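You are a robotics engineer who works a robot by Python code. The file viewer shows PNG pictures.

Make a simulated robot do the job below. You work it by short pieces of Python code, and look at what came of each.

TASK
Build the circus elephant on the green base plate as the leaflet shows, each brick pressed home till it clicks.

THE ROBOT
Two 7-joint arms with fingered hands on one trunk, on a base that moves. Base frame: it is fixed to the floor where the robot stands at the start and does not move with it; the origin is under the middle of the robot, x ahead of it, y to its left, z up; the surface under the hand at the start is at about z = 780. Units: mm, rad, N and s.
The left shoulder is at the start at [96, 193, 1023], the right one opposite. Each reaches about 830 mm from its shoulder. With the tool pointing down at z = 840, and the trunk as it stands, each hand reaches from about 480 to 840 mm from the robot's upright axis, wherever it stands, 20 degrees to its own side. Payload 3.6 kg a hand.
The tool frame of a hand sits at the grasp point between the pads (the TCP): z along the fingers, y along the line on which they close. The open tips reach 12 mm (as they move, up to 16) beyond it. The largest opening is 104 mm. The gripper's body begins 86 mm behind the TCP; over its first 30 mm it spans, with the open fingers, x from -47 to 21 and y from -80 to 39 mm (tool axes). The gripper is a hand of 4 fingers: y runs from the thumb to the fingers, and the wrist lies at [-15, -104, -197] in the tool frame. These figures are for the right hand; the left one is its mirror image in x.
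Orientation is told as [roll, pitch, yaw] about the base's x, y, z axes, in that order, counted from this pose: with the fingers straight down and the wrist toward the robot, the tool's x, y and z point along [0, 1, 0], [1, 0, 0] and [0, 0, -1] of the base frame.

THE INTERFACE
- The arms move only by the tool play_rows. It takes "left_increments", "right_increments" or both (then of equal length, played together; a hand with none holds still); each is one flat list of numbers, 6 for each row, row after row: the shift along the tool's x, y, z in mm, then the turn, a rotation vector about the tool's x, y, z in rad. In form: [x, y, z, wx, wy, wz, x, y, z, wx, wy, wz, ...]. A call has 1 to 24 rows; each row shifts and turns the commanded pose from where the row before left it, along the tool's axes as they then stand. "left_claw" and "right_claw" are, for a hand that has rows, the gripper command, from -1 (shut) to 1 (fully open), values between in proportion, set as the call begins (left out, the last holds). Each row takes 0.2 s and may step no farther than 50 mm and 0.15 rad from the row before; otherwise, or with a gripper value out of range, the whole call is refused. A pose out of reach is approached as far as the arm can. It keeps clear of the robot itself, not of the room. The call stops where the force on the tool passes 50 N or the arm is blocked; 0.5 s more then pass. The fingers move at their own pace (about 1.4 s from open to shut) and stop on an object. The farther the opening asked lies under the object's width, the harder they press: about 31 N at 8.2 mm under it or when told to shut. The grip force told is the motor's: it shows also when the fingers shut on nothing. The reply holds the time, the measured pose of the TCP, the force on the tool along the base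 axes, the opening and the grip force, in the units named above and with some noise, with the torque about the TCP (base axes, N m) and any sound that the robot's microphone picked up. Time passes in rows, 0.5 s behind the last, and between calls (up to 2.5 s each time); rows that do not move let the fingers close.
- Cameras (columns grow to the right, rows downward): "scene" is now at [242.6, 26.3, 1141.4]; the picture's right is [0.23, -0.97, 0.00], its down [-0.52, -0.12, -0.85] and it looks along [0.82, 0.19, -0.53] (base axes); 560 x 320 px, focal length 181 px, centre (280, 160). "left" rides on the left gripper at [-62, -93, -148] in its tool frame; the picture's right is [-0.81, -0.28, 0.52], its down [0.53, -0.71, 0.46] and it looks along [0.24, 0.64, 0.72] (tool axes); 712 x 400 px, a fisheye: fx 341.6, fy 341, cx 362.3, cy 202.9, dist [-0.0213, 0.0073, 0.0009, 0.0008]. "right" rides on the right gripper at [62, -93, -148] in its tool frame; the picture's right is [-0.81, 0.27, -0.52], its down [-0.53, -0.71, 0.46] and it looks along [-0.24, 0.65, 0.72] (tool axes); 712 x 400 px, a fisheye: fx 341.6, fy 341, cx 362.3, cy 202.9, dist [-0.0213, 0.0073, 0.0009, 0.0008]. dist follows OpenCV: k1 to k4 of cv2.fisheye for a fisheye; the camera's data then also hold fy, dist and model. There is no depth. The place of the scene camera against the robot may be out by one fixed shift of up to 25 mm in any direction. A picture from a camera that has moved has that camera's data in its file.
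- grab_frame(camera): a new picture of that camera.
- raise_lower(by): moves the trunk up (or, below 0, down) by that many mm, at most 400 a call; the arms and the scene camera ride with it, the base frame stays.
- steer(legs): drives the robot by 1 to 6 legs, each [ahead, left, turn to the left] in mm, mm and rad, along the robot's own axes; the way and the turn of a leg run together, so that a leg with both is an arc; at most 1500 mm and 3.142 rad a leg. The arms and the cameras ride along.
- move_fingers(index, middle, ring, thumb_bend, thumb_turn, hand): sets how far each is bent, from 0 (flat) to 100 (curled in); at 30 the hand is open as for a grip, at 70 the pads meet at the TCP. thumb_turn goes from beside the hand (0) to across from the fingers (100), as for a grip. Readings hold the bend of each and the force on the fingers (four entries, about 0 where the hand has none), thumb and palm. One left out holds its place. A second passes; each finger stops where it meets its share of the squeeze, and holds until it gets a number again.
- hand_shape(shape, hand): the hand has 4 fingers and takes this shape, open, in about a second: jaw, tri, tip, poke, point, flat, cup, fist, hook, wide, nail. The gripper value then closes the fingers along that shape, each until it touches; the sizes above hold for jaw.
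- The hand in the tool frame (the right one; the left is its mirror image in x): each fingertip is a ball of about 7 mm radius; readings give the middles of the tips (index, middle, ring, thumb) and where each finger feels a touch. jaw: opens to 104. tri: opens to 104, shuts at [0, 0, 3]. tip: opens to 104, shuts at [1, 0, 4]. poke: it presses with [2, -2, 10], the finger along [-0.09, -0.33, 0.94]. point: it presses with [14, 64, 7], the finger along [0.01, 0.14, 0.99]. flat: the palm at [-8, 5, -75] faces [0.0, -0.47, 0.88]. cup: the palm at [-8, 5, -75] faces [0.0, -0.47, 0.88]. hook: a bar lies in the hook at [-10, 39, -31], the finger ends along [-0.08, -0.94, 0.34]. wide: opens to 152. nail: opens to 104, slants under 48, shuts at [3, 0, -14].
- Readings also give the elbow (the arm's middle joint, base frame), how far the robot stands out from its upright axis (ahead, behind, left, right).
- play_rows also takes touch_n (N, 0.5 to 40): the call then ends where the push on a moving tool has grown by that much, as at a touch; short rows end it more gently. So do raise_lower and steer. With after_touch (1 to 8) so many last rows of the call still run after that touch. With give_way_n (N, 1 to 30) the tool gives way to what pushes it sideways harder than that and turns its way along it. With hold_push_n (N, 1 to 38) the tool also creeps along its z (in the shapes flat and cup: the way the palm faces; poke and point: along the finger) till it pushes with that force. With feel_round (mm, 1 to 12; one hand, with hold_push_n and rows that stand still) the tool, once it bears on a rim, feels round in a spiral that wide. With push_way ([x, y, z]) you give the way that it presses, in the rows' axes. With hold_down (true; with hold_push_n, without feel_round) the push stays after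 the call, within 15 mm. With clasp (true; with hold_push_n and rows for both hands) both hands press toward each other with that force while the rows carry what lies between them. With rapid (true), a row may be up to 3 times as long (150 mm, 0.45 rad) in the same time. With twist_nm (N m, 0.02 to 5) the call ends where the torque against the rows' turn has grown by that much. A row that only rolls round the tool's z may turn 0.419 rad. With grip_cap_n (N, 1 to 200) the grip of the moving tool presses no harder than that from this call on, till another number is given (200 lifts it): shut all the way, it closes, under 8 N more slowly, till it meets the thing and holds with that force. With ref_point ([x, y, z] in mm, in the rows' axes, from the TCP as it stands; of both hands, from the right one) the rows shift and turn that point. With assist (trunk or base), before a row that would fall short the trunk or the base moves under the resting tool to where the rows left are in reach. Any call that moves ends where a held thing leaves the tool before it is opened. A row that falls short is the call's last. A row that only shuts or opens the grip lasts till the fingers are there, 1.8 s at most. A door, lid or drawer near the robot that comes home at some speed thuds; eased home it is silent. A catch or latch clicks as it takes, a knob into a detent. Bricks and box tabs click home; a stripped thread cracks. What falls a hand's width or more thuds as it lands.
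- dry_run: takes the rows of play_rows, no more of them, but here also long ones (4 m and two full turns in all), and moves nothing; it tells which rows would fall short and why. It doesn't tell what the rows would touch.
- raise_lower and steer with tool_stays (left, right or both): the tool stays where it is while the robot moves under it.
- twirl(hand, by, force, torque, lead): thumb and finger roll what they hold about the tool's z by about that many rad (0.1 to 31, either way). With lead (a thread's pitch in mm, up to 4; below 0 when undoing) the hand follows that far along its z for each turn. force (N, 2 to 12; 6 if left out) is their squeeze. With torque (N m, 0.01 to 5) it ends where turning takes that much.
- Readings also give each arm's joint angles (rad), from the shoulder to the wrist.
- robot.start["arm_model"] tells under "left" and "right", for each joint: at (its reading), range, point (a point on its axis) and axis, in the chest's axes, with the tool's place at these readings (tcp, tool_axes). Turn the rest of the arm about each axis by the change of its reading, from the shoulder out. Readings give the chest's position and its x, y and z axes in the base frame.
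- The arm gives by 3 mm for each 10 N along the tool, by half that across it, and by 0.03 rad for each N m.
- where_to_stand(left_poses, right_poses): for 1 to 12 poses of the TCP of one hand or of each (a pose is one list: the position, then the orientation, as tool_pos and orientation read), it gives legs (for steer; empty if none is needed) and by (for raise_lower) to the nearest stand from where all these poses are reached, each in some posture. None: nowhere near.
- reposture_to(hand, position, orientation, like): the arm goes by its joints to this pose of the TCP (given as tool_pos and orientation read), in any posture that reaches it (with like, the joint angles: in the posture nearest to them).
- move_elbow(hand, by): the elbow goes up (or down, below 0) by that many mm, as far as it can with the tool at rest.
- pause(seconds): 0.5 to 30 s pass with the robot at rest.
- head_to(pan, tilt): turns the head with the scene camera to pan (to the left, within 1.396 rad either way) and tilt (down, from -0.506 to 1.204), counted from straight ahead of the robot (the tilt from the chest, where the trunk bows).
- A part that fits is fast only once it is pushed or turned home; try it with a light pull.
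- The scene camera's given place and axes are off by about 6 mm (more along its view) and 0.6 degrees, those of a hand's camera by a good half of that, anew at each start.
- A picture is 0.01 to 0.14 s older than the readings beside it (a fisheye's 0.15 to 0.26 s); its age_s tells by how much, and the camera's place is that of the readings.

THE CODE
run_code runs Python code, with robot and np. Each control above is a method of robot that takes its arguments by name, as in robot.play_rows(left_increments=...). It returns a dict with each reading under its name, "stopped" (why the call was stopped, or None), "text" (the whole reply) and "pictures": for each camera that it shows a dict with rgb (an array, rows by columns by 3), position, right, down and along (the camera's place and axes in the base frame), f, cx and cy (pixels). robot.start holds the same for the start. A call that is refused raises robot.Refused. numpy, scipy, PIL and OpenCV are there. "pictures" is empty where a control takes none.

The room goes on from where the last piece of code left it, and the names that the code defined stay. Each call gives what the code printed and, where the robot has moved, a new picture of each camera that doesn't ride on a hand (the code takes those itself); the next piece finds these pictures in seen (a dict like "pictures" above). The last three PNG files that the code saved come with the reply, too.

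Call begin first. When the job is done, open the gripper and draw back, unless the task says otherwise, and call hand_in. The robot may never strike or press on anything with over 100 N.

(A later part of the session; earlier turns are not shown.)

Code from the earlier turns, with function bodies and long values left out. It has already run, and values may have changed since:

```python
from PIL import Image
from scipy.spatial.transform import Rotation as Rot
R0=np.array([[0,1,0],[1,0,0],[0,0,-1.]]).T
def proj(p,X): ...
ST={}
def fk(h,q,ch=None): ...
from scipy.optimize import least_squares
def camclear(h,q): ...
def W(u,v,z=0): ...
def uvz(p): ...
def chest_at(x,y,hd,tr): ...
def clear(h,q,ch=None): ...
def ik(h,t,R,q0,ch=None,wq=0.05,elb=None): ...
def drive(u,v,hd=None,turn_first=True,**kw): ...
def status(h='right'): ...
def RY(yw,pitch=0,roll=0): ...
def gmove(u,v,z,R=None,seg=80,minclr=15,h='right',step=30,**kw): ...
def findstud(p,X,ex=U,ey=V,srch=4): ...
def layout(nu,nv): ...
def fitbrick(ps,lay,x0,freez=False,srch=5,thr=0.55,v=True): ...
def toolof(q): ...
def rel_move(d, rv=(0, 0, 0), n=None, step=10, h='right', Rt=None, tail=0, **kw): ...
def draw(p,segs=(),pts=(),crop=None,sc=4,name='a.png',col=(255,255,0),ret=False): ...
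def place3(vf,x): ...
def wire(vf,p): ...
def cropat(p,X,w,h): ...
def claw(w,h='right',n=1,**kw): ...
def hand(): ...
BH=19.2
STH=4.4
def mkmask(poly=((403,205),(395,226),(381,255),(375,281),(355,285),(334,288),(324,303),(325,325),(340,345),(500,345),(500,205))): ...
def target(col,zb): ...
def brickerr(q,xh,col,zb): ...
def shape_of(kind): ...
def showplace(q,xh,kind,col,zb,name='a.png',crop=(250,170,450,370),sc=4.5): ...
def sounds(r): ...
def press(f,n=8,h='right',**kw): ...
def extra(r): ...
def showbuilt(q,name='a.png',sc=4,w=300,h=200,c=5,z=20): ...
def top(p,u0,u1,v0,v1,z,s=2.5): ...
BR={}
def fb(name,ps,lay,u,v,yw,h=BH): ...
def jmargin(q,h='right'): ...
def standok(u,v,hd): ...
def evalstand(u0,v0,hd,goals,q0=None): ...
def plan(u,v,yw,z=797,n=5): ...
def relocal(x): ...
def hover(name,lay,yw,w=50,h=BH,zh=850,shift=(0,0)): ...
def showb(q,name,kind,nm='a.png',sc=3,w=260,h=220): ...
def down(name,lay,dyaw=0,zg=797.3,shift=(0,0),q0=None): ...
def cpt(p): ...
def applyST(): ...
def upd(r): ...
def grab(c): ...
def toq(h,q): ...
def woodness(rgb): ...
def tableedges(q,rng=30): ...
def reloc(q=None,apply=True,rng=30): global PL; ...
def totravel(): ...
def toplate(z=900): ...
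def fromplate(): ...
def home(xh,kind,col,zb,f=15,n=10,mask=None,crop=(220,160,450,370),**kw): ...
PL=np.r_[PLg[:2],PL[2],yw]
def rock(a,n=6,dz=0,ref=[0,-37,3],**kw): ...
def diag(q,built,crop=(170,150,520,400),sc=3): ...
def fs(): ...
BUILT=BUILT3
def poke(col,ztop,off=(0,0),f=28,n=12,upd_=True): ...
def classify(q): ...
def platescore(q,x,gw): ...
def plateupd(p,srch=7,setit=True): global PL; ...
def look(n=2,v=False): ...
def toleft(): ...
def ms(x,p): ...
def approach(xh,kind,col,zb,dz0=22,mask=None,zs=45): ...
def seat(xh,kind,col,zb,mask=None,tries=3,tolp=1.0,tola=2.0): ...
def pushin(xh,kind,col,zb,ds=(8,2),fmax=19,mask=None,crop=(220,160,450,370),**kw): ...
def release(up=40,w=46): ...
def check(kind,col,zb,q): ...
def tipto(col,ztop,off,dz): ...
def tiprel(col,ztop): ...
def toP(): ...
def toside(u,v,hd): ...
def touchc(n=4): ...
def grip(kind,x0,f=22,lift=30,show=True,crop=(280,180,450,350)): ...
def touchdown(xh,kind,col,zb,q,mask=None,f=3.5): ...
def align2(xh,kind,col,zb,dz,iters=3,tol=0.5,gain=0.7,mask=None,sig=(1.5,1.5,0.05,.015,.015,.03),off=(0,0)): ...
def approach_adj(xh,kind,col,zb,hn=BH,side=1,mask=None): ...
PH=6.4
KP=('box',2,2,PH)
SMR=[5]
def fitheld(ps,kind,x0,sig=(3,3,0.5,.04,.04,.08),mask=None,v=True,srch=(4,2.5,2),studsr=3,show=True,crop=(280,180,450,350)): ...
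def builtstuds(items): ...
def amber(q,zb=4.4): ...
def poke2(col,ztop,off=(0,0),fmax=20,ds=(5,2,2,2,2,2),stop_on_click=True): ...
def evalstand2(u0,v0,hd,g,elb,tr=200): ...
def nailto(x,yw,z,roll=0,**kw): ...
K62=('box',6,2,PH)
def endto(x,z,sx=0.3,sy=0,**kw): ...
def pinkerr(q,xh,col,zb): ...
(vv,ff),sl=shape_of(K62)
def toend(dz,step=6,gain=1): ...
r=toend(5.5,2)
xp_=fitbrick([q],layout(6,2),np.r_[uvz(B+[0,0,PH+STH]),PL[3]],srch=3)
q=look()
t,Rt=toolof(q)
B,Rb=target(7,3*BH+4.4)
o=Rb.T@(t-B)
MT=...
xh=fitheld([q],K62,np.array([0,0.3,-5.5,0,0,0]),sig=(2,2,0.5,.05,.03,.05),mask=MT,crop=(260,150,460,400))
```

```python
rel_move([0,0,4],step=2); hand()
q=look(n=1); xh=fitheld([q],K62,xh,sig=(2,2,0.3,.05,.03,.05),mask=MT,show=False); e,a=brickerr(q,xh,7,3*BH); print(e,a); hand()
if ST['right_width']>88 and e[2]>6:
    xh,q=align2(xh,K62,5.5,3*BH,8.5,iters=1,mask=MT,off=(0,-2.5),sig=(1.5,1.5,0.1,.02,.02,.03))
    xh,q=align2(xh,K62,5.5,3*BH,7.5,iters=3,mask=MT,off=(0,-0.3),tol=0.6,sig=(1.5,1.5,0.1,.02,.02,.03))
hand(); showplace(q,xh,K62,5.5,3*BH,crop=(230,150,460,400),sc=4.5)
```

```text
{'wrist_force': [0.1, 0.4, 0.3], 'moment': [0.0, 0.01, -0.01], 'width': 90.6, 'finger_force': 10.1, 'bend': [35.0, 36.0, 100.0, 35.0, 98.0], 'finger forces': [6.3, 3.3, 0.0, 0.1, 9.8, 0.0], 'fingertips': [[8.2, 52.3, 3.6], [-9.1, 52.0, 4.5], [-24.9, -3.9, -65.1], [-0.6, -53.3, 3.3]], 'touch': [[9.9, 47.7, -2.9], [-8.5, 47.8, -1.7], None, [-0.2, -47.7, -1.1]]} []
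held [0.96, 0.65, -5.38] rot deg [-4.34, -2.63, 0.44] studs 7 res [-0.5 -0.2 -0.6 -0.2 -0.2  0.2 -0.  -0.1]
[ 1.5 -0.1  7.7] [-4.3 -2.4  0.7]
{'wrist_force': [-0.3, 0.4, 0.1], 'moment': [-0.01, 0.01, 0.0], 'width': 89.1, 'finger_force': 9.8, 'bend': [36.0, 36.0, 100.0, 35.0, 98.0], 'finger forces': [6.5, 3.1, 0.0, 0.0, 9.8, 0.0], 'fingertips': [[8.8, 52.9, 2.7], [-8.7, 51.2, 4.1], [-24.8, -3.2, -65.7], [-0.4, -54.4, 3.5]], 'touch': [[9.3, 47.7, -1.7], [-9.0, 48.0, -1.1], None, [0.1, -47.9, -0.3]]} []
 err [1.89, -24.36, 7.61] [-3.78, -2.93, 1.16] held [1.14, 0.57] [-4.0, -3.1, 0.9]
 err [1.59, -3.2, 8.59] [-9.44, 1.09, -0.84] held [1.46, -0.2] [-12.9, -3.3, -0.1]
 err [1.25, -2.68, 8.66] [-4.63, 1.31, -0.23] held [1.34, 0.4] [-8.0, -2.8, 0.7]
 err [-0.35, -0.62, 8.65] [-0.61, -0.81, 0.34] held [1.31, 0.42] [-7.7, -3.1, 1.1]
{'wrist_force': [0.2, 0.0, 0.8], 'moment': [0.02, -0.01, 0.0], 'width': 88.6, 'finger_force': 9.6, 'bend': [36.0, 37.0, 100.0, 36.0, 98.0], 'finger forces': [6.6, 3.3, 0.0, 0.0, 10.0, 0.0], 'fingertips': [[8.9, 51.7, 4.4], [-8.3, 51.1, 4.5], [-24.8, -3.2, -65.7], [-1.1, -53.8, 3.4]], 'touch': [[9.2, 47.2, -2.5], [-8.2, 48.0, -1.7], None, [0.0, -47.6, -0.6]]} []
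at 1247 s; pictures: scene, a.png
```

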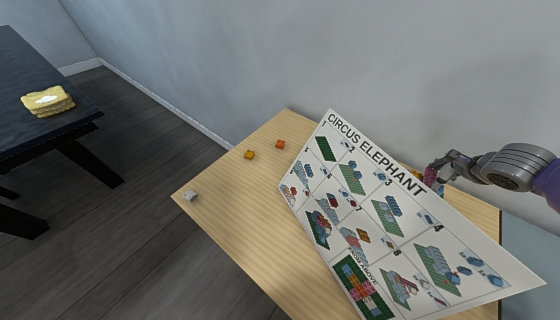

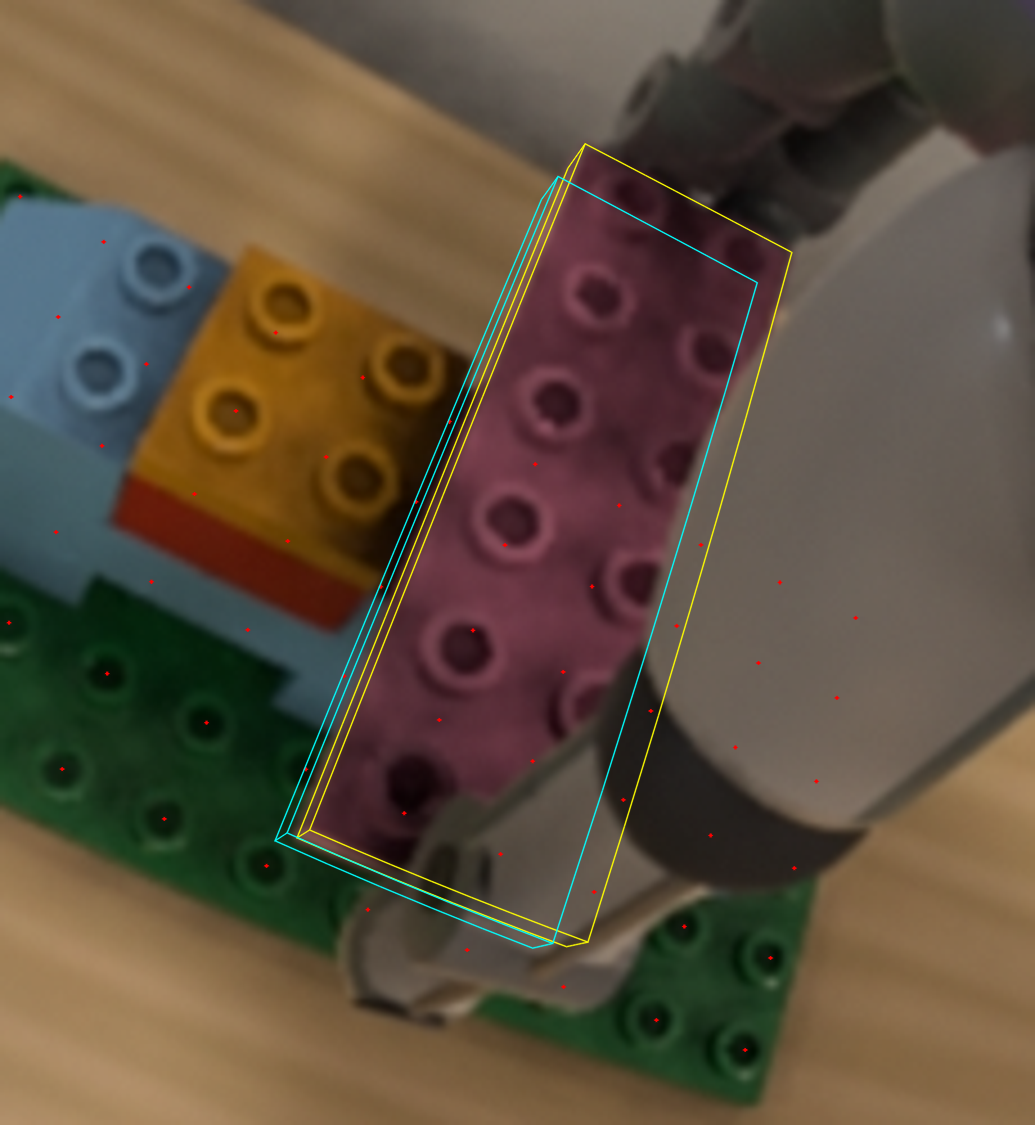

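```python
def pinkat(q,zb):
    B,Rb=target(5.5,3*BH); sl=layout(6,2); sl=sl[[1,3,5,7,9,11,6,8,10]] if False else sl
    o=[]
    for i,s_ in enumerate(sl):
        X=B+Rb@np.array([s_[0],s_[1],zb+PH+STH]); uv=proj(q,X).astype(int)
        if ST['right_width']>70 and MT[uv[1]-4:uv[1]+5,uv[0]-4:uv[0]+5].any(): continue
        a,sc_,Y=findstud(q,X,srch=3)
        if sc_>0.55: o.append(np.r_[s_,(Rb.T@(Y-X))[:2]])
    o=np.array(o); ref=np.mean([Rb.T@(findstud(q,X,srch=2.5)[2]-X) for X in builtstuds([(KP,3.5,3*BH)])],0)[:2]
    print('ref amber',ref.round(2)); print(np.round(np.c_[o[:,:2],o[:,2:]-ref],1).tolist()); print('mean',(o[:,2:]-ref).mean(0).round(2))
    return o
e,a=brickerr(q,xh,5.5,3*BH)
r=rel_move([0,-0.5,-1.0],n=1); r=rel_move([0,0,-(e[2]-1)],step=0.8,touch_n=2.2); status(); hand()
q=look(); xh2=fitheld([q],K62,xh,sig=(1.5,1.5,0.1,.1,.03,.03),show=False,mask=MT); e,a=brickerr(q,xh2,5.5,3*BH); print('at touch',e.round(2).tolist(),a.round(2).tolist(),ST['right_mean force'])
pinkat(q,e[2])
showplace(q,xh2,K62,5.5,3*BH,crop=(230,150,460,400),sc=4.5)
```

```text
uvz [904.  236.2 849.8] ori [0.127, 0.046, 0.038] F [-0.1  0.2  1.2] w 88.0 g 9.9 clr 90 9 cam 91 elb [ 655.   -7. 1188.] q [1.69, 1.41, -1.8, 1.71, -2.37, 0.73, -1.69] stopped in row 9 (right hand): the force on the tool changed by as much as was asked; the commanded pose now lies on the row's line, as far along as the tool got
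{'wrist_force': [-0.1, 0.2, 1.2], 'moment': [0.0, 0.04, -0.02], 'width': 88.0, 'finger_force': 9.9, 'bend': [36.0, 37.0, 100.0, 36.0, 98.0], 'finger forces': [6.7, 3.2, 0.1, 0.0, 9.5, 0.1], 'fingertips': [[8.9, 51.7, 4.4], [-9.3, 50.1, 4.1], [-24.8, -3.2, -65.7], [0.4, -54.0, 3.3]], 'touch': [[9.5, 48.5, -2.7], [-7.6, 48.1, -1.6], None, [0.0, -47.5, -1.5]]} []
held [1.76, 0.01, -5.32] rot deg [-7.12, -3.73, 1.31] studs 7 res [ 0.2 -0.3 -0.2  0.1 -0.5  0.5 -0.   0. ]
at touch [-0.68, -2.03, 2.67] [0.16, -1.2, 0.58] [0.01, 0.04, 1.2]
ref amber [ 0.1 -0.2]
[[-40.0, 8.0, -1.5, -2.1], [-24.0, 8.0, -1.2, -2.0], [-8.0, 8.0, -0.9, -2.1], [8.0, 8.0, -1.1, -1.8], [24.0, -8.0, -0.8, -1.6], [24.0, 8.0, -0.9, -1.6], [40.0, -8.0, -1.1, -1.9], [40.0, 8.0, -1.0, -0.9]]
mean [-1.1 -1.7]
at 1251 s; pictures: scene, a.png
```

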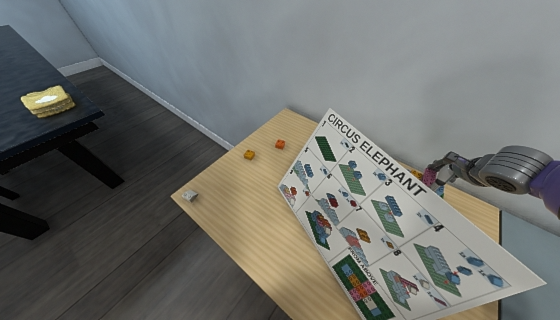

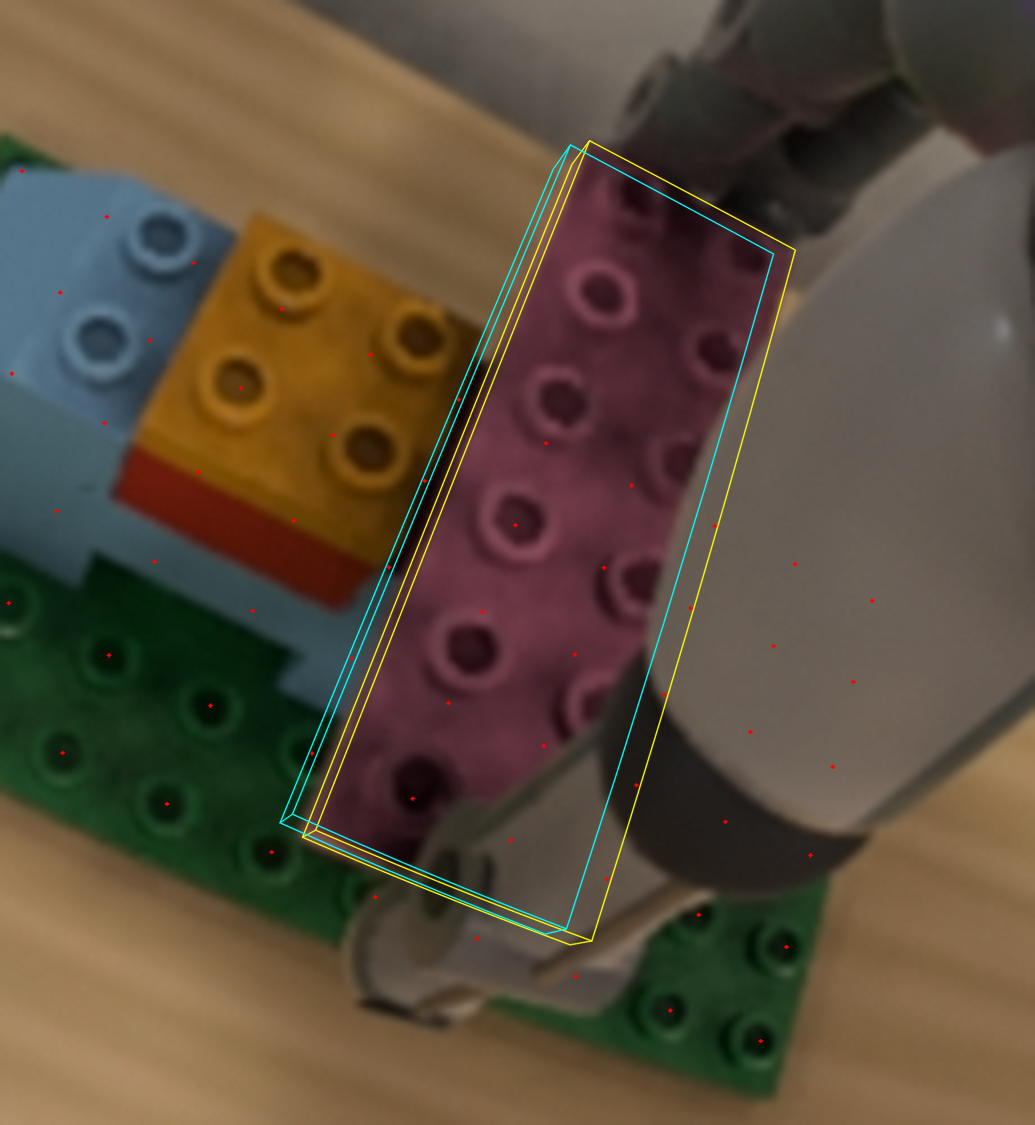

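```python
xh=xh2.copy(); xh[2]+=1.7; xh[0]-=1.1; xh[1]+=0.7
SP=(1.5,1.5,0.05,.03,.02,.03)
xh=fitheld([q],K62,xh,sig=SP,show=False,mask=MT); e,a=brickerr(q,xh,5.5,3*BH); print(e,a)
rel_move([0,0,2.5],n=2)
xh,q=align2(xh,K62,5.5,3*BH,6.5,iters=3,mask=MT,off=(0,-0.2),tol=0.5,sig=SP)
e,a=brickerr(q,xh,5.5,3*BH)
r=rel_move([-0.5*e[0],-0.5*(e[1]+0.2),-0.8],n=1); r=rel_move([0,0,-(e[2]-0.5)],step=0.7,touch_n=2.2); status(); hand()
q=look(); xh2=fitheld([q],K62,xh,sig=SP,show=False,mask=MT); e,a=brickerr(q,xh2,5.5,3*BH); print('at touch',e.round(2).tolist(),a.round(2).tolist(),ST['right_mean force'])
pinkat(q,e[2])
showplace(q,xh2,K62,5.5,3*BH,crop=(230,150,460,400),sc=4.5)
```

```text
held [0.72, 0.35, -3.62] rot deg [-8.33, -2.5, 1.11] studs 7 res [ 0.4 -0.2  0.  -0.  -0.4  0.2  0.  -0.3]
[-1.6 -1.9  4.4] [-1.   0.   0.5]
 err [-1.34, -0.78, 7.03] [-1.09, -0.04, 0.68] held [0.39, 0.81] [-8.1, -2.4, 1.4]
 err [-1.79, -0.48, 7.14] [-0.07, -0.57, 0.21] held [0.37, 0.81] [-7.9, -2.5, 1.4]
 err [0.1, -0.27, 6.4] [-0.29, 1.3, 0.1] held [0.29, 0.72] [-8.3, -2.2, 1.3]
 err [-0.24, 0.26, 6.87] [-0.5, -0.32, 0.12] held [0.35, 0.7] [-8.6, -2.2, 1.2]
uvz [905.3 236.6 850.3] ori [0.144, 0.036, 0.033] F [0.9 0.  0.6] w 90.2 g 10.0 clr 90 9 cam 91 elb [ 655.   -6. 1189.] q [1.68, 1.42, -1.79, 1.71, -2.38, 0.71, -1.66] stopped in row 5 (right hand): the force on the tool changed by as much as was asked; the commanded pose now lies on the row's line, as far along as the tool got
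{'wrist_force': [0.9, -0.2, 0.6], 'moment': [0.02, -0.01, 0.02], 'width': 90.2, 'finger_force': 10.0, 'bend': [36.0, 37.0, 100.0, 34.0, 98.0], 'finger forces': [6.8, 2.6, 0.0, 0.0, 9.1, 0.0], 'fingertips': [[8.8, 51.8, 4.0], [-9.3, 50.1, 4.1], [-24.8, -3.2, -65.7], [0.3, -54.9, 3.5]], 'touch': [[8.2, 46.7, -2.1], [-7.6, 46.9, -1.9], None, [0.4, -48.9, 0.0]]} []
held [-0.6, 0.42, -3.64] rot deg [-12.59, -3.38, 0.08] studs 8 res [-1.4 -0.5 -1.4 -0.2 -0.8 -0.1 -0.4  0. ]
at touch [-0.63, -0.17, 4.77] [-4.57, -1.08, -0.96] [0.11, 0.64, 0.87]
ref amber [0.4 0.1]
[[-40.0, 8.0, -1.5, 0.8], [-24.0, 8.0, -1.4, 0.5], [-8.0, 8.0, -1.5, 0.4], [8.0, 8.0, -1.4, 0.3], [24.0, 8.0, -1.4, 0.3], [40.0, -8.0, -1.5, 0.4], [40.0, 8.0, -1.4, 0.6]]
mean [-1.4  0.5]
at 1258 s; pictures: scene, a.png
```

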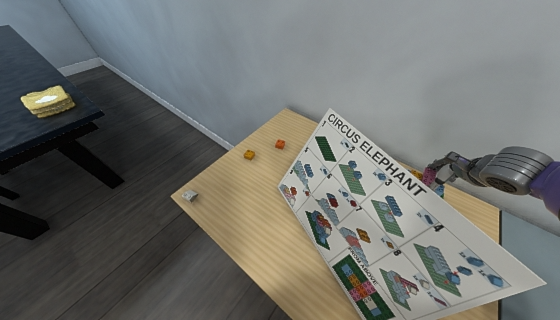

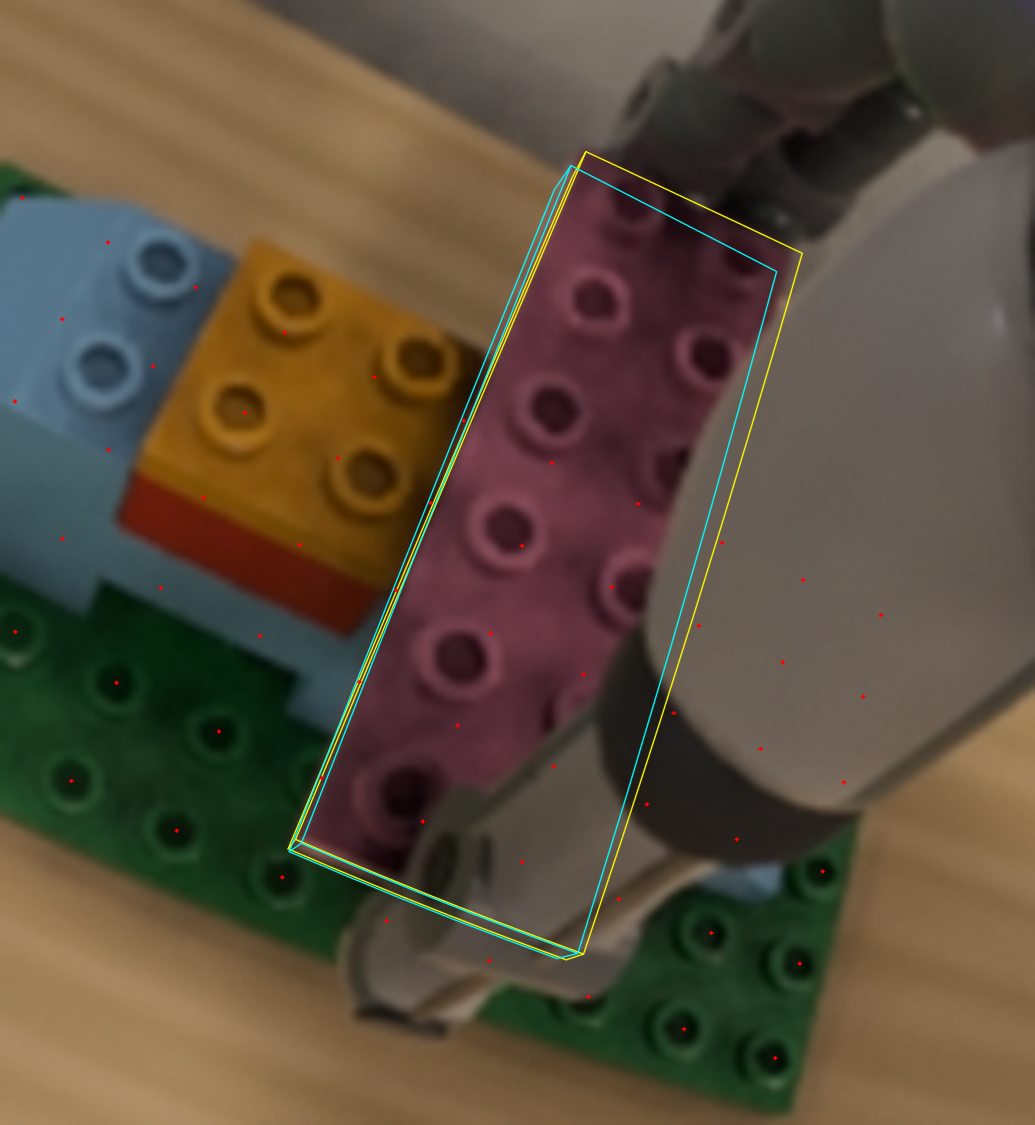

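```python
rel_move([0,0,1.8],n=2); rel_move([1.1,-0.3,0],n=1)
q=look(); xh2=fitheld([q],K62,xh,sig=SP,show=False,mask=MT); e,a=brickerr(q,xh2,5.5,3*BH); print(e,a); pinkat(q,e[2])
r=rel_move([0,0,-5],step=0.6,touch_n=2.5); status(); hand()
q=look(); xh2=fitheld([q],K62,xh,sig=SP,show=False,mask=MT); e,a=brickerr(q,xh2,5.5,3*BH); print('at touch',e.round(2).tolist(),a.round(2).tolist(),ST['right_mean force'])
pinkat(q,e[2])
showplace(q,xh2,K62,5.5,3*BH,crop=(230,150,460,400),sc=4.5)
```

```text
held [-1.01, 0.87, -3.64] rot deg [-10.26, -2.58, 1.18] studs 8 res [ 0.5 -0.1 -0.   0.1 -0.1 -0.   0.  -0.1]
[-0.2  0.7  6.9] [-2.2 -0.6  0.1]
ref amber [0.1 0.2]
[[-24.0, 8.0, -0.7, 1.1], [-8.0, 8.0, -0.7, 1.0], [8.0, 8.0, -0.8, 1.0], [24.0, 8.0, -1.0, 1.0], [40.0, -8.0, -0.2, 1.0], [40.0, 8.0, -0.8, 1.2]]
mean [-0.7  1.1]
uvz [907.4 235.9 852.3] ori [0.147, 0.036, 0.032] F [0.8 0.  0.8] w 90.4 g 10.0 clr 90 9 cam 91 elb [ 655.   -6. 1190.] q [1.67, 1.42, -1.79, 1.71, -2.38, 0.71, -1.67] stopped in row 6 (right hand): the force on the tool changed by as much as was asked; the commanded pose now lies on the row's line, as far along as the tool got
{'wrist_force': [0.8, -0.2, 0.8], 'moment': [0.01, 0.04, 0.03], 'width': 90.4, 'finger_force': 10.0, 'bend': [36.0, 38.0, 100.0, 33.0, 98.0], 'finger forces': [6.8, 2.1, 0.0, 0.0, 8.1, 0.0], 'fingertips': [[8.8, 51.8, 4.0], [-9.1, 49.5, 3.7], [-24.8, -3.2, -65.7], [0.3, -54.6, 3.0]], 'touch': [[8.4, 46.8, -0.8], [-7.6, 46.6, -3.2], None, [-0.1, -48.6, 2.4]]} []
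held [-1.08, 1.05, -3.64] rot deg [-9.17, -3.45, 1.29] studs 8 res [ 1.2  0.2 -0.1  0.  -0.  -0.5  0.2 -0.1]
at touch [-1.28, 0.63, 5.83] [-1.01, -1.25, 0.18] [0.55, -0.4, 1.31]
ref amber [0.3 0. ]
[[-40.0, 8.0, -2.3, 1.4], [-24.0, 8.0, -2.2, 0.9], [-8.0, 8.0, -2.4, 0.8], [8.0, 8.0, -2.2, 0.9], [24.0, 8.0, -2.0, 0.6], [40.0, -8.0, -1.3, 0.7], [40.0, 8.0, -1.7, 1.1]]
mean [-2.   0.9]
at 1261 s; pictures: scene, a.png
```

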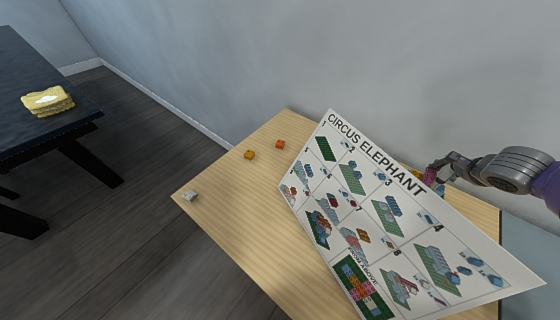

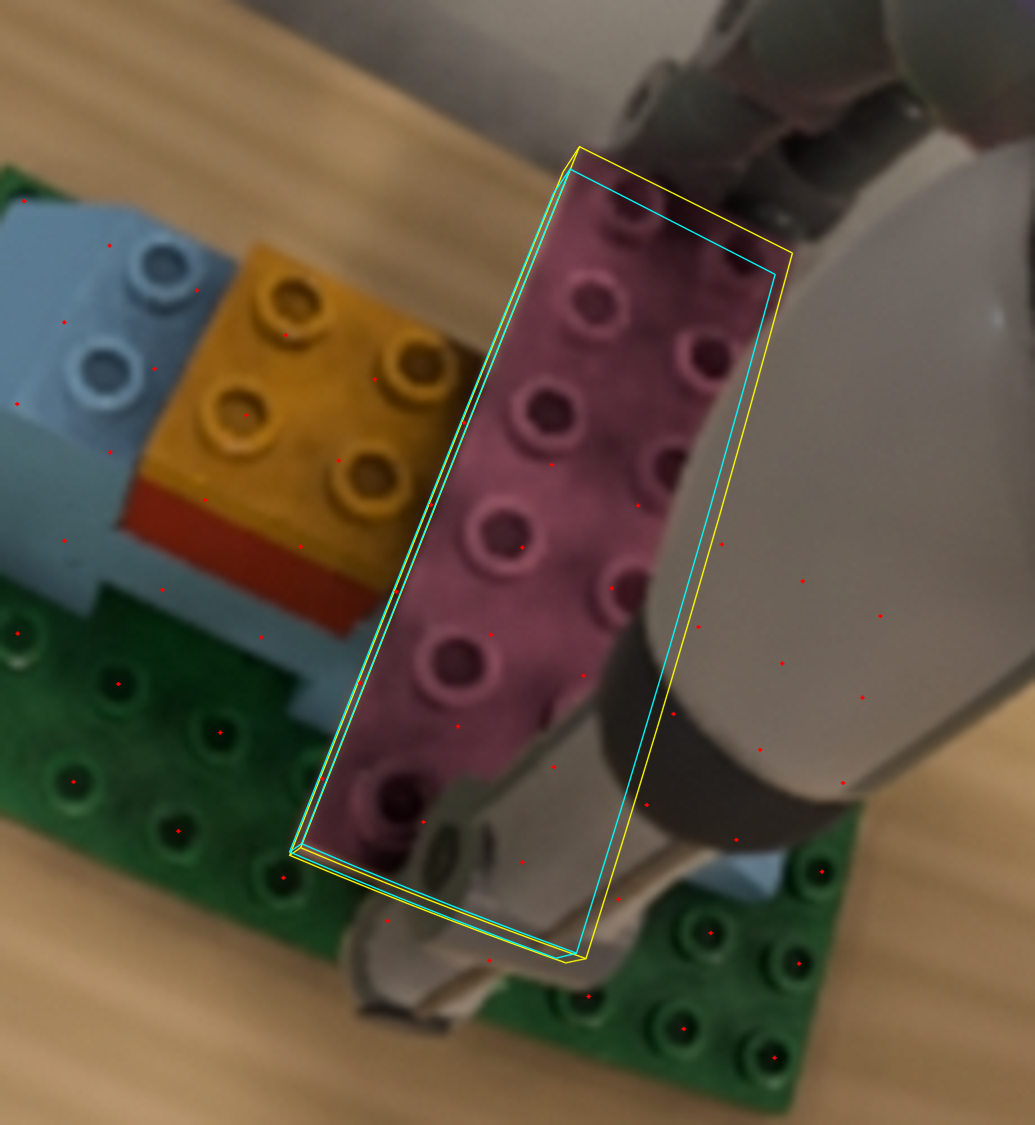

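```python
rel_move([0,0,-0.6],n=1)
claw(104,n=4,grip_cap_n=6); hand()
r=upd(robot.move_fingers(index=27,middle=27,thumb_bend=29,hand='right')); fs()
q=look(); pinkat(q,4.4)
r=rel_move([0,0,26],step=4,touch_n=3); fs()
gmove(900,215,900,RY(3),minclr=30); qa=look(n=3); pinkat(qa,4.4)
r=upd(robot.hand_shape(shape='poke',hand='right'))
gmove(960-30,175,900,RY(-25),minclr=30); qb=look(n=3); pinkat(qb,4.4)
B,Rb=target(5.5,3*BH)
def fit3(qs,lay,B,Rb,z0,srch=3):
    ob=[]
    for q in qs:
        for s_ in lay:
            X=B+Rb@np.array([s_[0],s_[1],z0]); a,sc_,Y=findstud(q,X,srch=srch)
            if sc_>0.6: ob.append((q,s_,a))
    f=lambda y: np.r_[np.concatenate([proj(q,B+Rb@(y[:3]+Rot.from_rotvec(y[3:]).as_matrix()@np.array([s_[0],s_[1],0])))-a for q,s_,a in ob]),y[3:5]*3]
    s=least_squares(f,np.r_[0,0,z0,0,0,0],loss='soft_l1',f_scale=0.4,x_scale=[1,1,1,.02,.02,.02])
    print('fit3',s.x[:3].round(2),np.degrees(s.x[3:]).round(1),'n',len(ob),'rms',round(np.sqrt(np.mean(s.fun**2)),2)); return s.x
fit3([qa,qb],layout(6,2),B,Rb,3.5+PH+STH); fit3([qa,qb],layout(2,2),target(3.5,3*BH)[0],Rb,PH+STH)
draw(qb,crop=cropat(qb,B,300,240),sc=4)
```

```text
{'wrist_force': [0.4, -0.2, -0.7], 'moment': [0.0, 0.0, -0.01], 'width': 101.3, 'finger_force': 0.1, 'bend': [32.0, 30.0, 95.0, 30.0, 97.0], 'finger forces': [0.0, 0.0, 0.1, 0.1, 0.0, 0.0], 'fingertips': [[9.7, 58.0, 2.5], [-9.2, 59.1, 4.0], [-24.4, -7.0, -54.9], [0.3, -59.1, 1.9]]} []
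[0.3, 0.0, 0.1, 0.0, 0.0, 0.1] [0.8, 0.1, -0.8] [[6.1, 46.4, -7.0], None, None, None]
ref amber [0.1 0.2]
[[-24.0, 8.0, -1.4, 0.7], [-8.0, 8.0, -1.4, 0.5], [8.0, 8.0, -1.2, 0.6], [24.0, 8.0, -0.9, 0.6], [40.0, -8.0, -0.4, 0.5], [40.0, 8.0, -0.4, 0.9]]
mean [-1.   0.6]
[0.0, 0.1, 0.0, 0.0, 0.1, 0.1] [-0.3, -0.7, -0.7] None
uvz [900.8 217.6 899. ] ori [-0.006, 0.001, 0.053] F [-0.7  0.4  0. ] w 101.7 g 0.1 clr 95 10 cam 91 elb [ 644.  -21. 1202.] q [1.74, 1.49, -1.72, 1.85, -2.38, 0.95, -1.8] 
ref amber [0.5 0.1]
[[-40.0, -8.0, -0.8, 0.9], [-40.0, 8.0, -1.0, 0.7], [-24.0, -8.0, -0.7, 0.7], [-24.0, 8.0, -1.1, 0.7], [-8.0, -8.0, -0.8, 0.7], [-8.0, 8.0, -1.1, 0.6], [8.0, -8.0, -0.6, 0.7], [8.0, 8.0, -1.0, 0.6], [24.0, -8.0, -0.0, 0.4], [24.0, 8.0, -0.7, 0.7], [40.0, -8.0, 0.0, 0.5], [40.0, 8.0, -0.4, 0.4]]
mean [-0.7  0.6]
uvz [930.  175.3 899.7] ori [0.0, -0.002, -0.435] F [ 0.1 -0.2 -0.6] w 0.0 g 0.1 clr 108 9 cam 91 elb [ 656.   -6. 1199.] q [1.73, 1.42, -1.68, 1.71, -2.36, 1.21, -1.47] 
ref amber [ 0.9 -0.2]
[[-24.0, -8.0, -0.5, 0.7], [-24.0, 8.0, -0.6, 0.7], [-8.0, -8.0, -0.5, 0.7], [-8.0, 8.0, -0.6, 0.6], [8.0, -8.0, -0.6, 0.7], [8.0, 8.0, -0.7, 0.6], [24.0, -8.0, -0.6, 0.5], [24.0, 8.0, -0.6, 0.6], [40.0, -8.0, -0.5, 0.3], [40.0, 8.0, -0.6, 0.6]]
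mean [-0.6  0.6]
fit3 [ 0.9  0.8 10.1] [-3.2 -6.  -0.3] n 22 rms 1.26
fit3 [1.5 1.3 6.1] [ 0.7 -2.6 -0.1] n 8 rms 1.3
at 1273 s; pictures: scene, a.png
```

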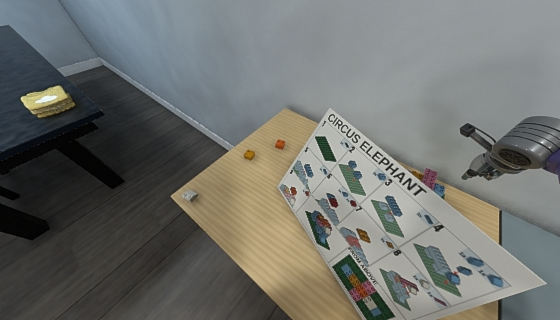

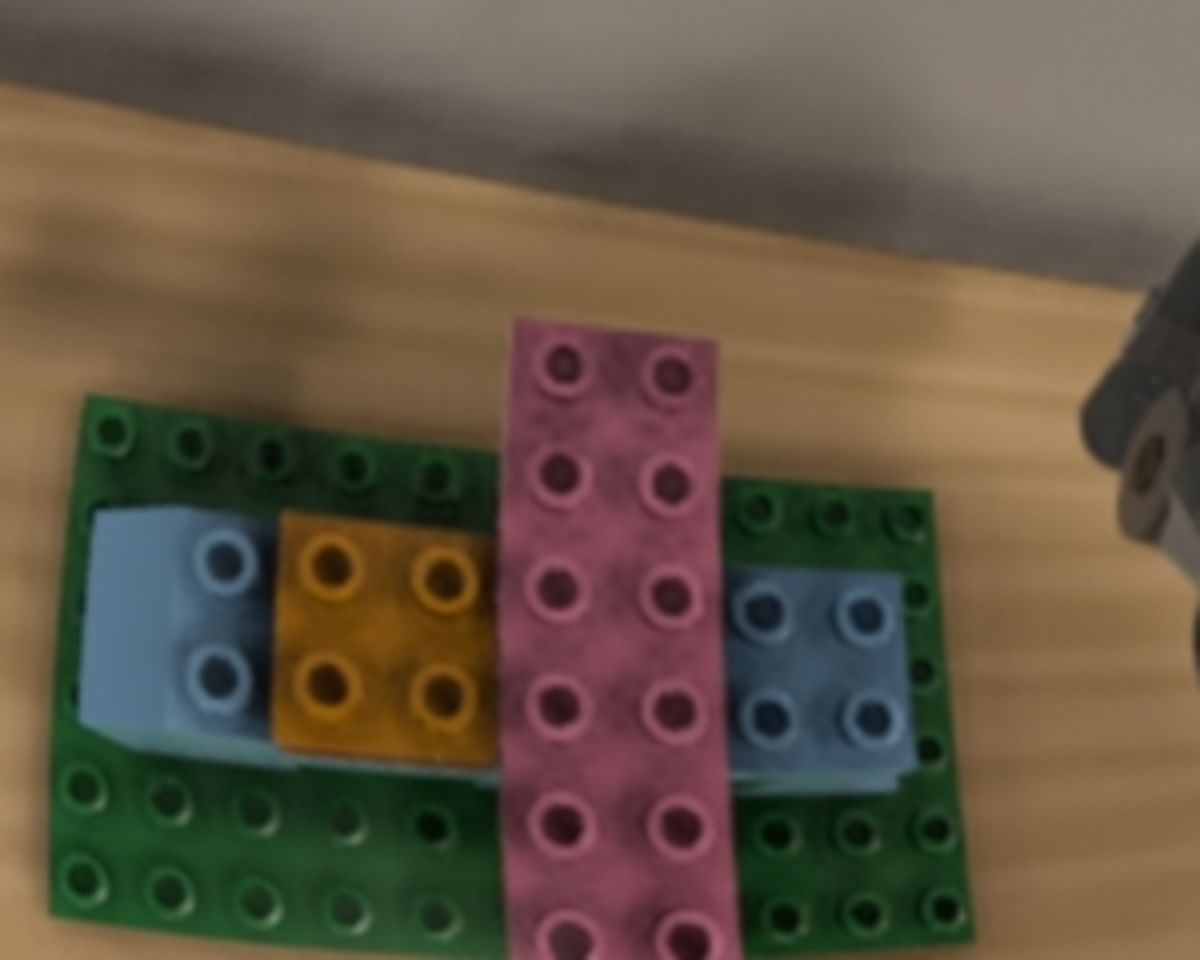

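```python
got,q=poke2(5.5,3*BH+PH+4,fmax=21); print('click',got)
gmove(925,190,905,RY(-20),minclr=30); q=look(n=3); pinkat(q,0)
draw(q,crop=cropat(q,target(5.5,3*BH)[0],300,260),sc=4)
```

```text
uvz [902.7 231.7 887.2] ori [0.004, -0.003, 0.039] F [-0.2  1.1  0.5] w 0.0 g 0.0 clr 88 10 cam 91 elb [ 653.  -14. 1198.] q [1.68, 1.44, -1.68, 1.82, -2.41, 0.96, -1.74] 
tip [-1.  -2.6  9.7] touch [[0.1, -4.2, 4.4], None, None, None] F [-0.4  0.6  1.7] plate [903.6 243.8] 2.1
  F [1.9 0.4 7.9]
  F [ 2.  -0.1  7.6]
  F [1.5 0.5 9.4]
  F [0.6 1.2 9.9]
>>> HEARD click
  F [ 2.1  0.  10.5]
tip [-1.  -2.1  6.5] touch [[0.6, 1.2, -0.8], None, None, None] F [ 2.   0.1 10.9] plate [894.4 247.1] 1.0
[0.8, 0.0, 0.0, 0.0, 0.1, 0.0] [-0.9, 1.0, 0.3] [[0.7, -2.5, 7.0], None, None, None]
[0.0, 0.0, 0.0, 0.0, 0.1, 0.0] [0.0, -0.1, -1.1] None
click True
uvz [924.2 189.3 903.7] ori [0.003, 0.007, -0.351] F [ 0.5 -0.7 -0.1] w 0.0 g 0.0 clr 103 9 cam 91 elb [ 655.   -7. 1196.] q [1.67, 1.42, -1.6, 1.74, -2.36, 1.19, -1.53] 
ref amber [ 0.8 -0.1]
[[-40.0, -8.0, -0.1, 0.1], [-40.0, 8.0, -0.1, 0.0], [-24.0, -8.0, -0.0, 0.1], [-24.0, 8.0, -0.1, 0.1], [-8.0, -8.0, -0.1, 0.2], [-8.0, 8.0, -0.1, 0.1], [8.0, -8.0, -0.2, 0.2], [8.0, 8.0, -0.2, 0.2], [24.0, -8.0, -0.3, 0.3], [24.0, 8.0, -0.3, 0.2], [40.0, -8.0, -0.3, 0.4], [40.0, 8.0, -0.6, 0.4]]
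mean [-0.2  0.2]
at 1291 s; pictures: scene, a.png
```

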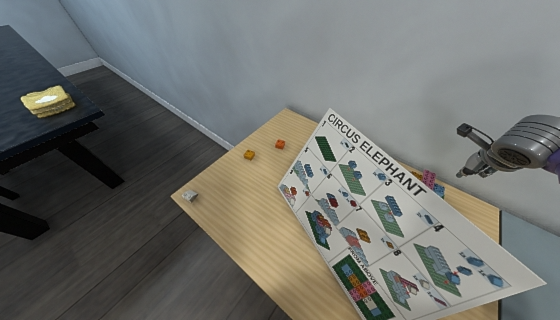

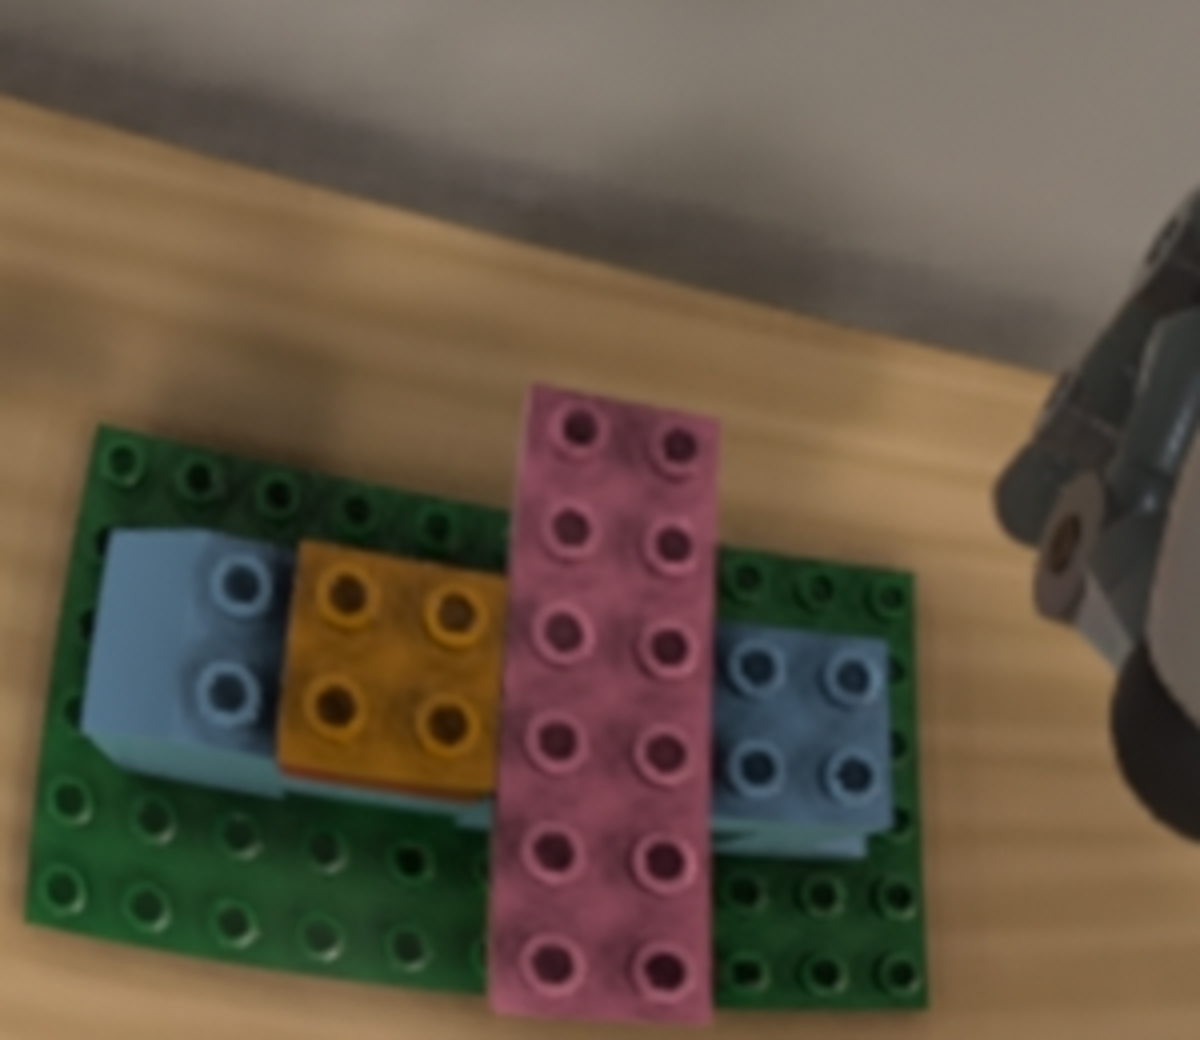

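```python
print(PL); BUILT.append((K62,5.5,3*BH)); SMR[0]=5
gmove(895,205,940,RY(0),minclr=30)
r=upd(robot.hand_shape(shape='tip',hand='right')); claw(50,n=2,grip_cap_n=25)
print(fromplate())
print(BR['white'],np.degrees(BR['white'][3]))
plan(428,801,101,n=8)
```

```text
[901.5 245.9 788.8   0. ]
uvz [896.  205.7 940.7] ori [0.001, -0.005, -0.001] F [-0.   0.1  0. ] w 0.0 g 0.1 clr 106 10 cam 91 elb [ 625.  -39. 1208.] q [1.7, 1.56, -1.56, 1.92, -2.31, 1.06, -1.84] 
uvz [ 873.2  224.5 1000.1] ori [-0.001, -0.001, 0.002] F [-0.1  1.5 -0.9] w 48.2 g 0.1 clr 118 13 cam 91 elb [ 622.  -39. 1216.] q [1.77, 1.58, -1.44, 2.05, -2.22, 1.27, -1.88] 
uvz [ 833.3  261.3 1150.5] ori [0.003, -0.004, 0.212] F [0.3 0.5 0. ] w 48.2 g 0.1 clr 152 3 cam 91 elb [ 639.  -26. 1233.] q [1.98, 1.5, -1.12, 2.09, -1.91, 1.62, -2.16] 
uvz [ 794.6  358.  1160.7] ori [0.011, -0.006, 0.5] F [0.1 0.2 0.6] w 48.2 g 0.1 clr 135 3 cam 91 elb [ 683.   35. 1233.] q [1.98, 1.27, -1.08, 2.1, -1.86, 1.62, -2.21] 
True
[428.6 801.2 801.8   1.8] 101.52908717699019
[107, 295, 76] (173, np.float64(0.19), [2.0, 1.08, -2.38, 1.68, -2.64, 0.33, -1.81])
[227, 306, 91] (81, np.float64(0.05), [1.2, 1.34, -1.49, 2.01, -2.81, 0.76, -1.78])
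[187, 297, 76] (150, np.float64(0.08), [2.0, 0.92, -2.38, 1.8, -2.78, 0.53, -1.54])
[105, 375, 76] (144, np.float64(0.05), [1.84, 1.34, -2.22, 1.95, -2.81, 0.46, -1.85])
[185, 377, 76] (68, np.float64(0.05), [1.33, 1.23, -1.63, 2.07, -2.81, 0.76, -1.91])
[108, 215, 76] (193, np.float64(0.12), [2.0, 0.82, -2.45, 1.33, -2.1, 0.16, -2.16])
at 1300 s; pictures: scene
```

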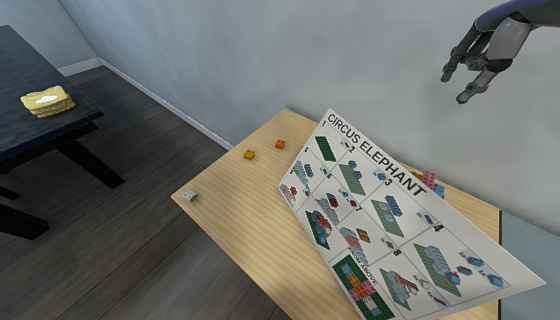

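```python
drive(107,300)
ims=[]
for pan,tilt in [(1.39,0.6),(0.6,0.6)]:
    upd(robot.head_to(pan=pan,tilt=tilt)); p=grab('scene'); ims.append(p['rgb'])
Image.fromarray(np.vstack(ims)).resize((1120,1280),Image.BICUBIC).save('s.png')
print({k:ST[k] for k in ST if 'stand' in k or 'left_tool' in k or 'left_elbow' in k})
qn=np.array(ST['right_joint angles'])
for (u0,v0,hd) in [(107,295,76),(107,295,66),(107,295,86),(150,300,80),(60,330,70),(60,330,80),(120,250,80),(150,250,85)]:
    b_=W(u0,v0); ch=chest_at(b_[0],b_[1],np.radians(hd),200)
    for el in (None,1130):
        qp,e=ik('right',W(428,801,795),RY(101.5),qn,ch,elb=el); c=clear('right',qp,ch); print((u0,v0,hd),el,round(e,1),round(c.min()),round(jmargin(qp),2),round(camclear('right',qp)),np.round(qp,2).tolist(),uvz(fk('right',qp,ch)[2][3]).round())
```

```text
base [109.9 302.6   0. ] 23.6 None 1301.4
{'left_tool_pos': array([-67.1, 587.7, 461.2]), 'left_elbow': array([-14.8, 490.3, 957.2]), 'stands out': [522.0, 260.0, 486.0, 555.0]}
(107, 295, 76) None 0.0 106 0.53 91 [1.3, 1.19, -1.44, 1.68, -2.33, 0.53, -2.46] [ 577.  474. 1130.]
(107, 295, 76) 1130 0.0 106 0.53 91 [1.3, 1.19, -1.44, 1.68, -2.33, 0.53, -2.46] [ 577.  473. 1130.]
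(107, 295, 66) None 0.0 96 0.36 91 [1.39, 0.94, -1.45, 1.55, -2.24, 0.6, -2.64] [ 566.  455. 1104.]
(107, 295, 66) 1130 0.0 111 0.49 91 [1.57, 0.94, -1.71, 1.55, -2.24, 0.52, -2.51] [ 568.  470. 1130.]
(107, 295, 86) None 0.0 124 0.42 91 [0.84, 1.41, -1.06, 1.77, -2.44, 0.46, -2.3] [ 576.  490. 1154.]
(107, 295, 86) 1130 0.0 106 0.49 91 [0.46, 1.34, -0.6, 1.77, -2.38, 0.54, -2.47] [ 575.  473. 1130.]
(150, 300, 80) None 0.0 84 0.33 91 [1.21, 1.23, -1.38, 1.81, -2.53, 0.61, -2.23] [ 613.  495. 1130.]
(150, 300, 80) 1130 0.0 84 0.33 91 [1.21, 1.23, -1.38, 1.81, -2.53, 0.61, -2.22] [ 613.  496. 1130.]
(60, 330, 70) None 0.0 129 0.34 91 [1.35, 1.18, -1.5, 1.64, -2.18, 0.47, -2.66] [ 545.  463. 1134.]
(60, 330, 70) 1130 0.0 127 0.32 91 [1.31, 1.18, -1.44, 1.64, -2.18, 0.49, -2.68] [ 545.  460. 1130.]
(60, 330, 80) None 0.0 154 0.52 91 [1.26, 1.42, -1.52, 1.74, -2.34, 0.36, -2.41] [ 546.  487. 1168.]
(60, 330, 80) 1130 0.0 128 0.3 91 [0.49, 1.33, -0.61, 1.74, -2.22, 0.49, -2.7] [ 544.  460. 1130.]
(120, 250, 80) None 0.0 105 0.47 91 [1.28, 1.15, -1.37, 1.56, -2.25, 0.54, -2.53] [ 570.  467. 1123.]
(120, 250, 80) 1130 0.0 110 0.51 91 [1.35, 1.16, -1.46, 1.56, -2.26, 0.52, -2.49] [ 571.  471. 1130.]
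(150, 250, 85) None 0.0 95 0.46 91 [1.2, 1.23, -1.34, 1.67, -2.4, 0.56, -2.32] [ 595.  485. 1131.]
(150, 250, 85) 1130 0.0 94 0.46 91 [1.19, 1.23, -1.32, 1.67, -2.4, 0.57, -2.33] [ 595.  484. 1130.]
at 1305 s; pictures: scene, s.png
```

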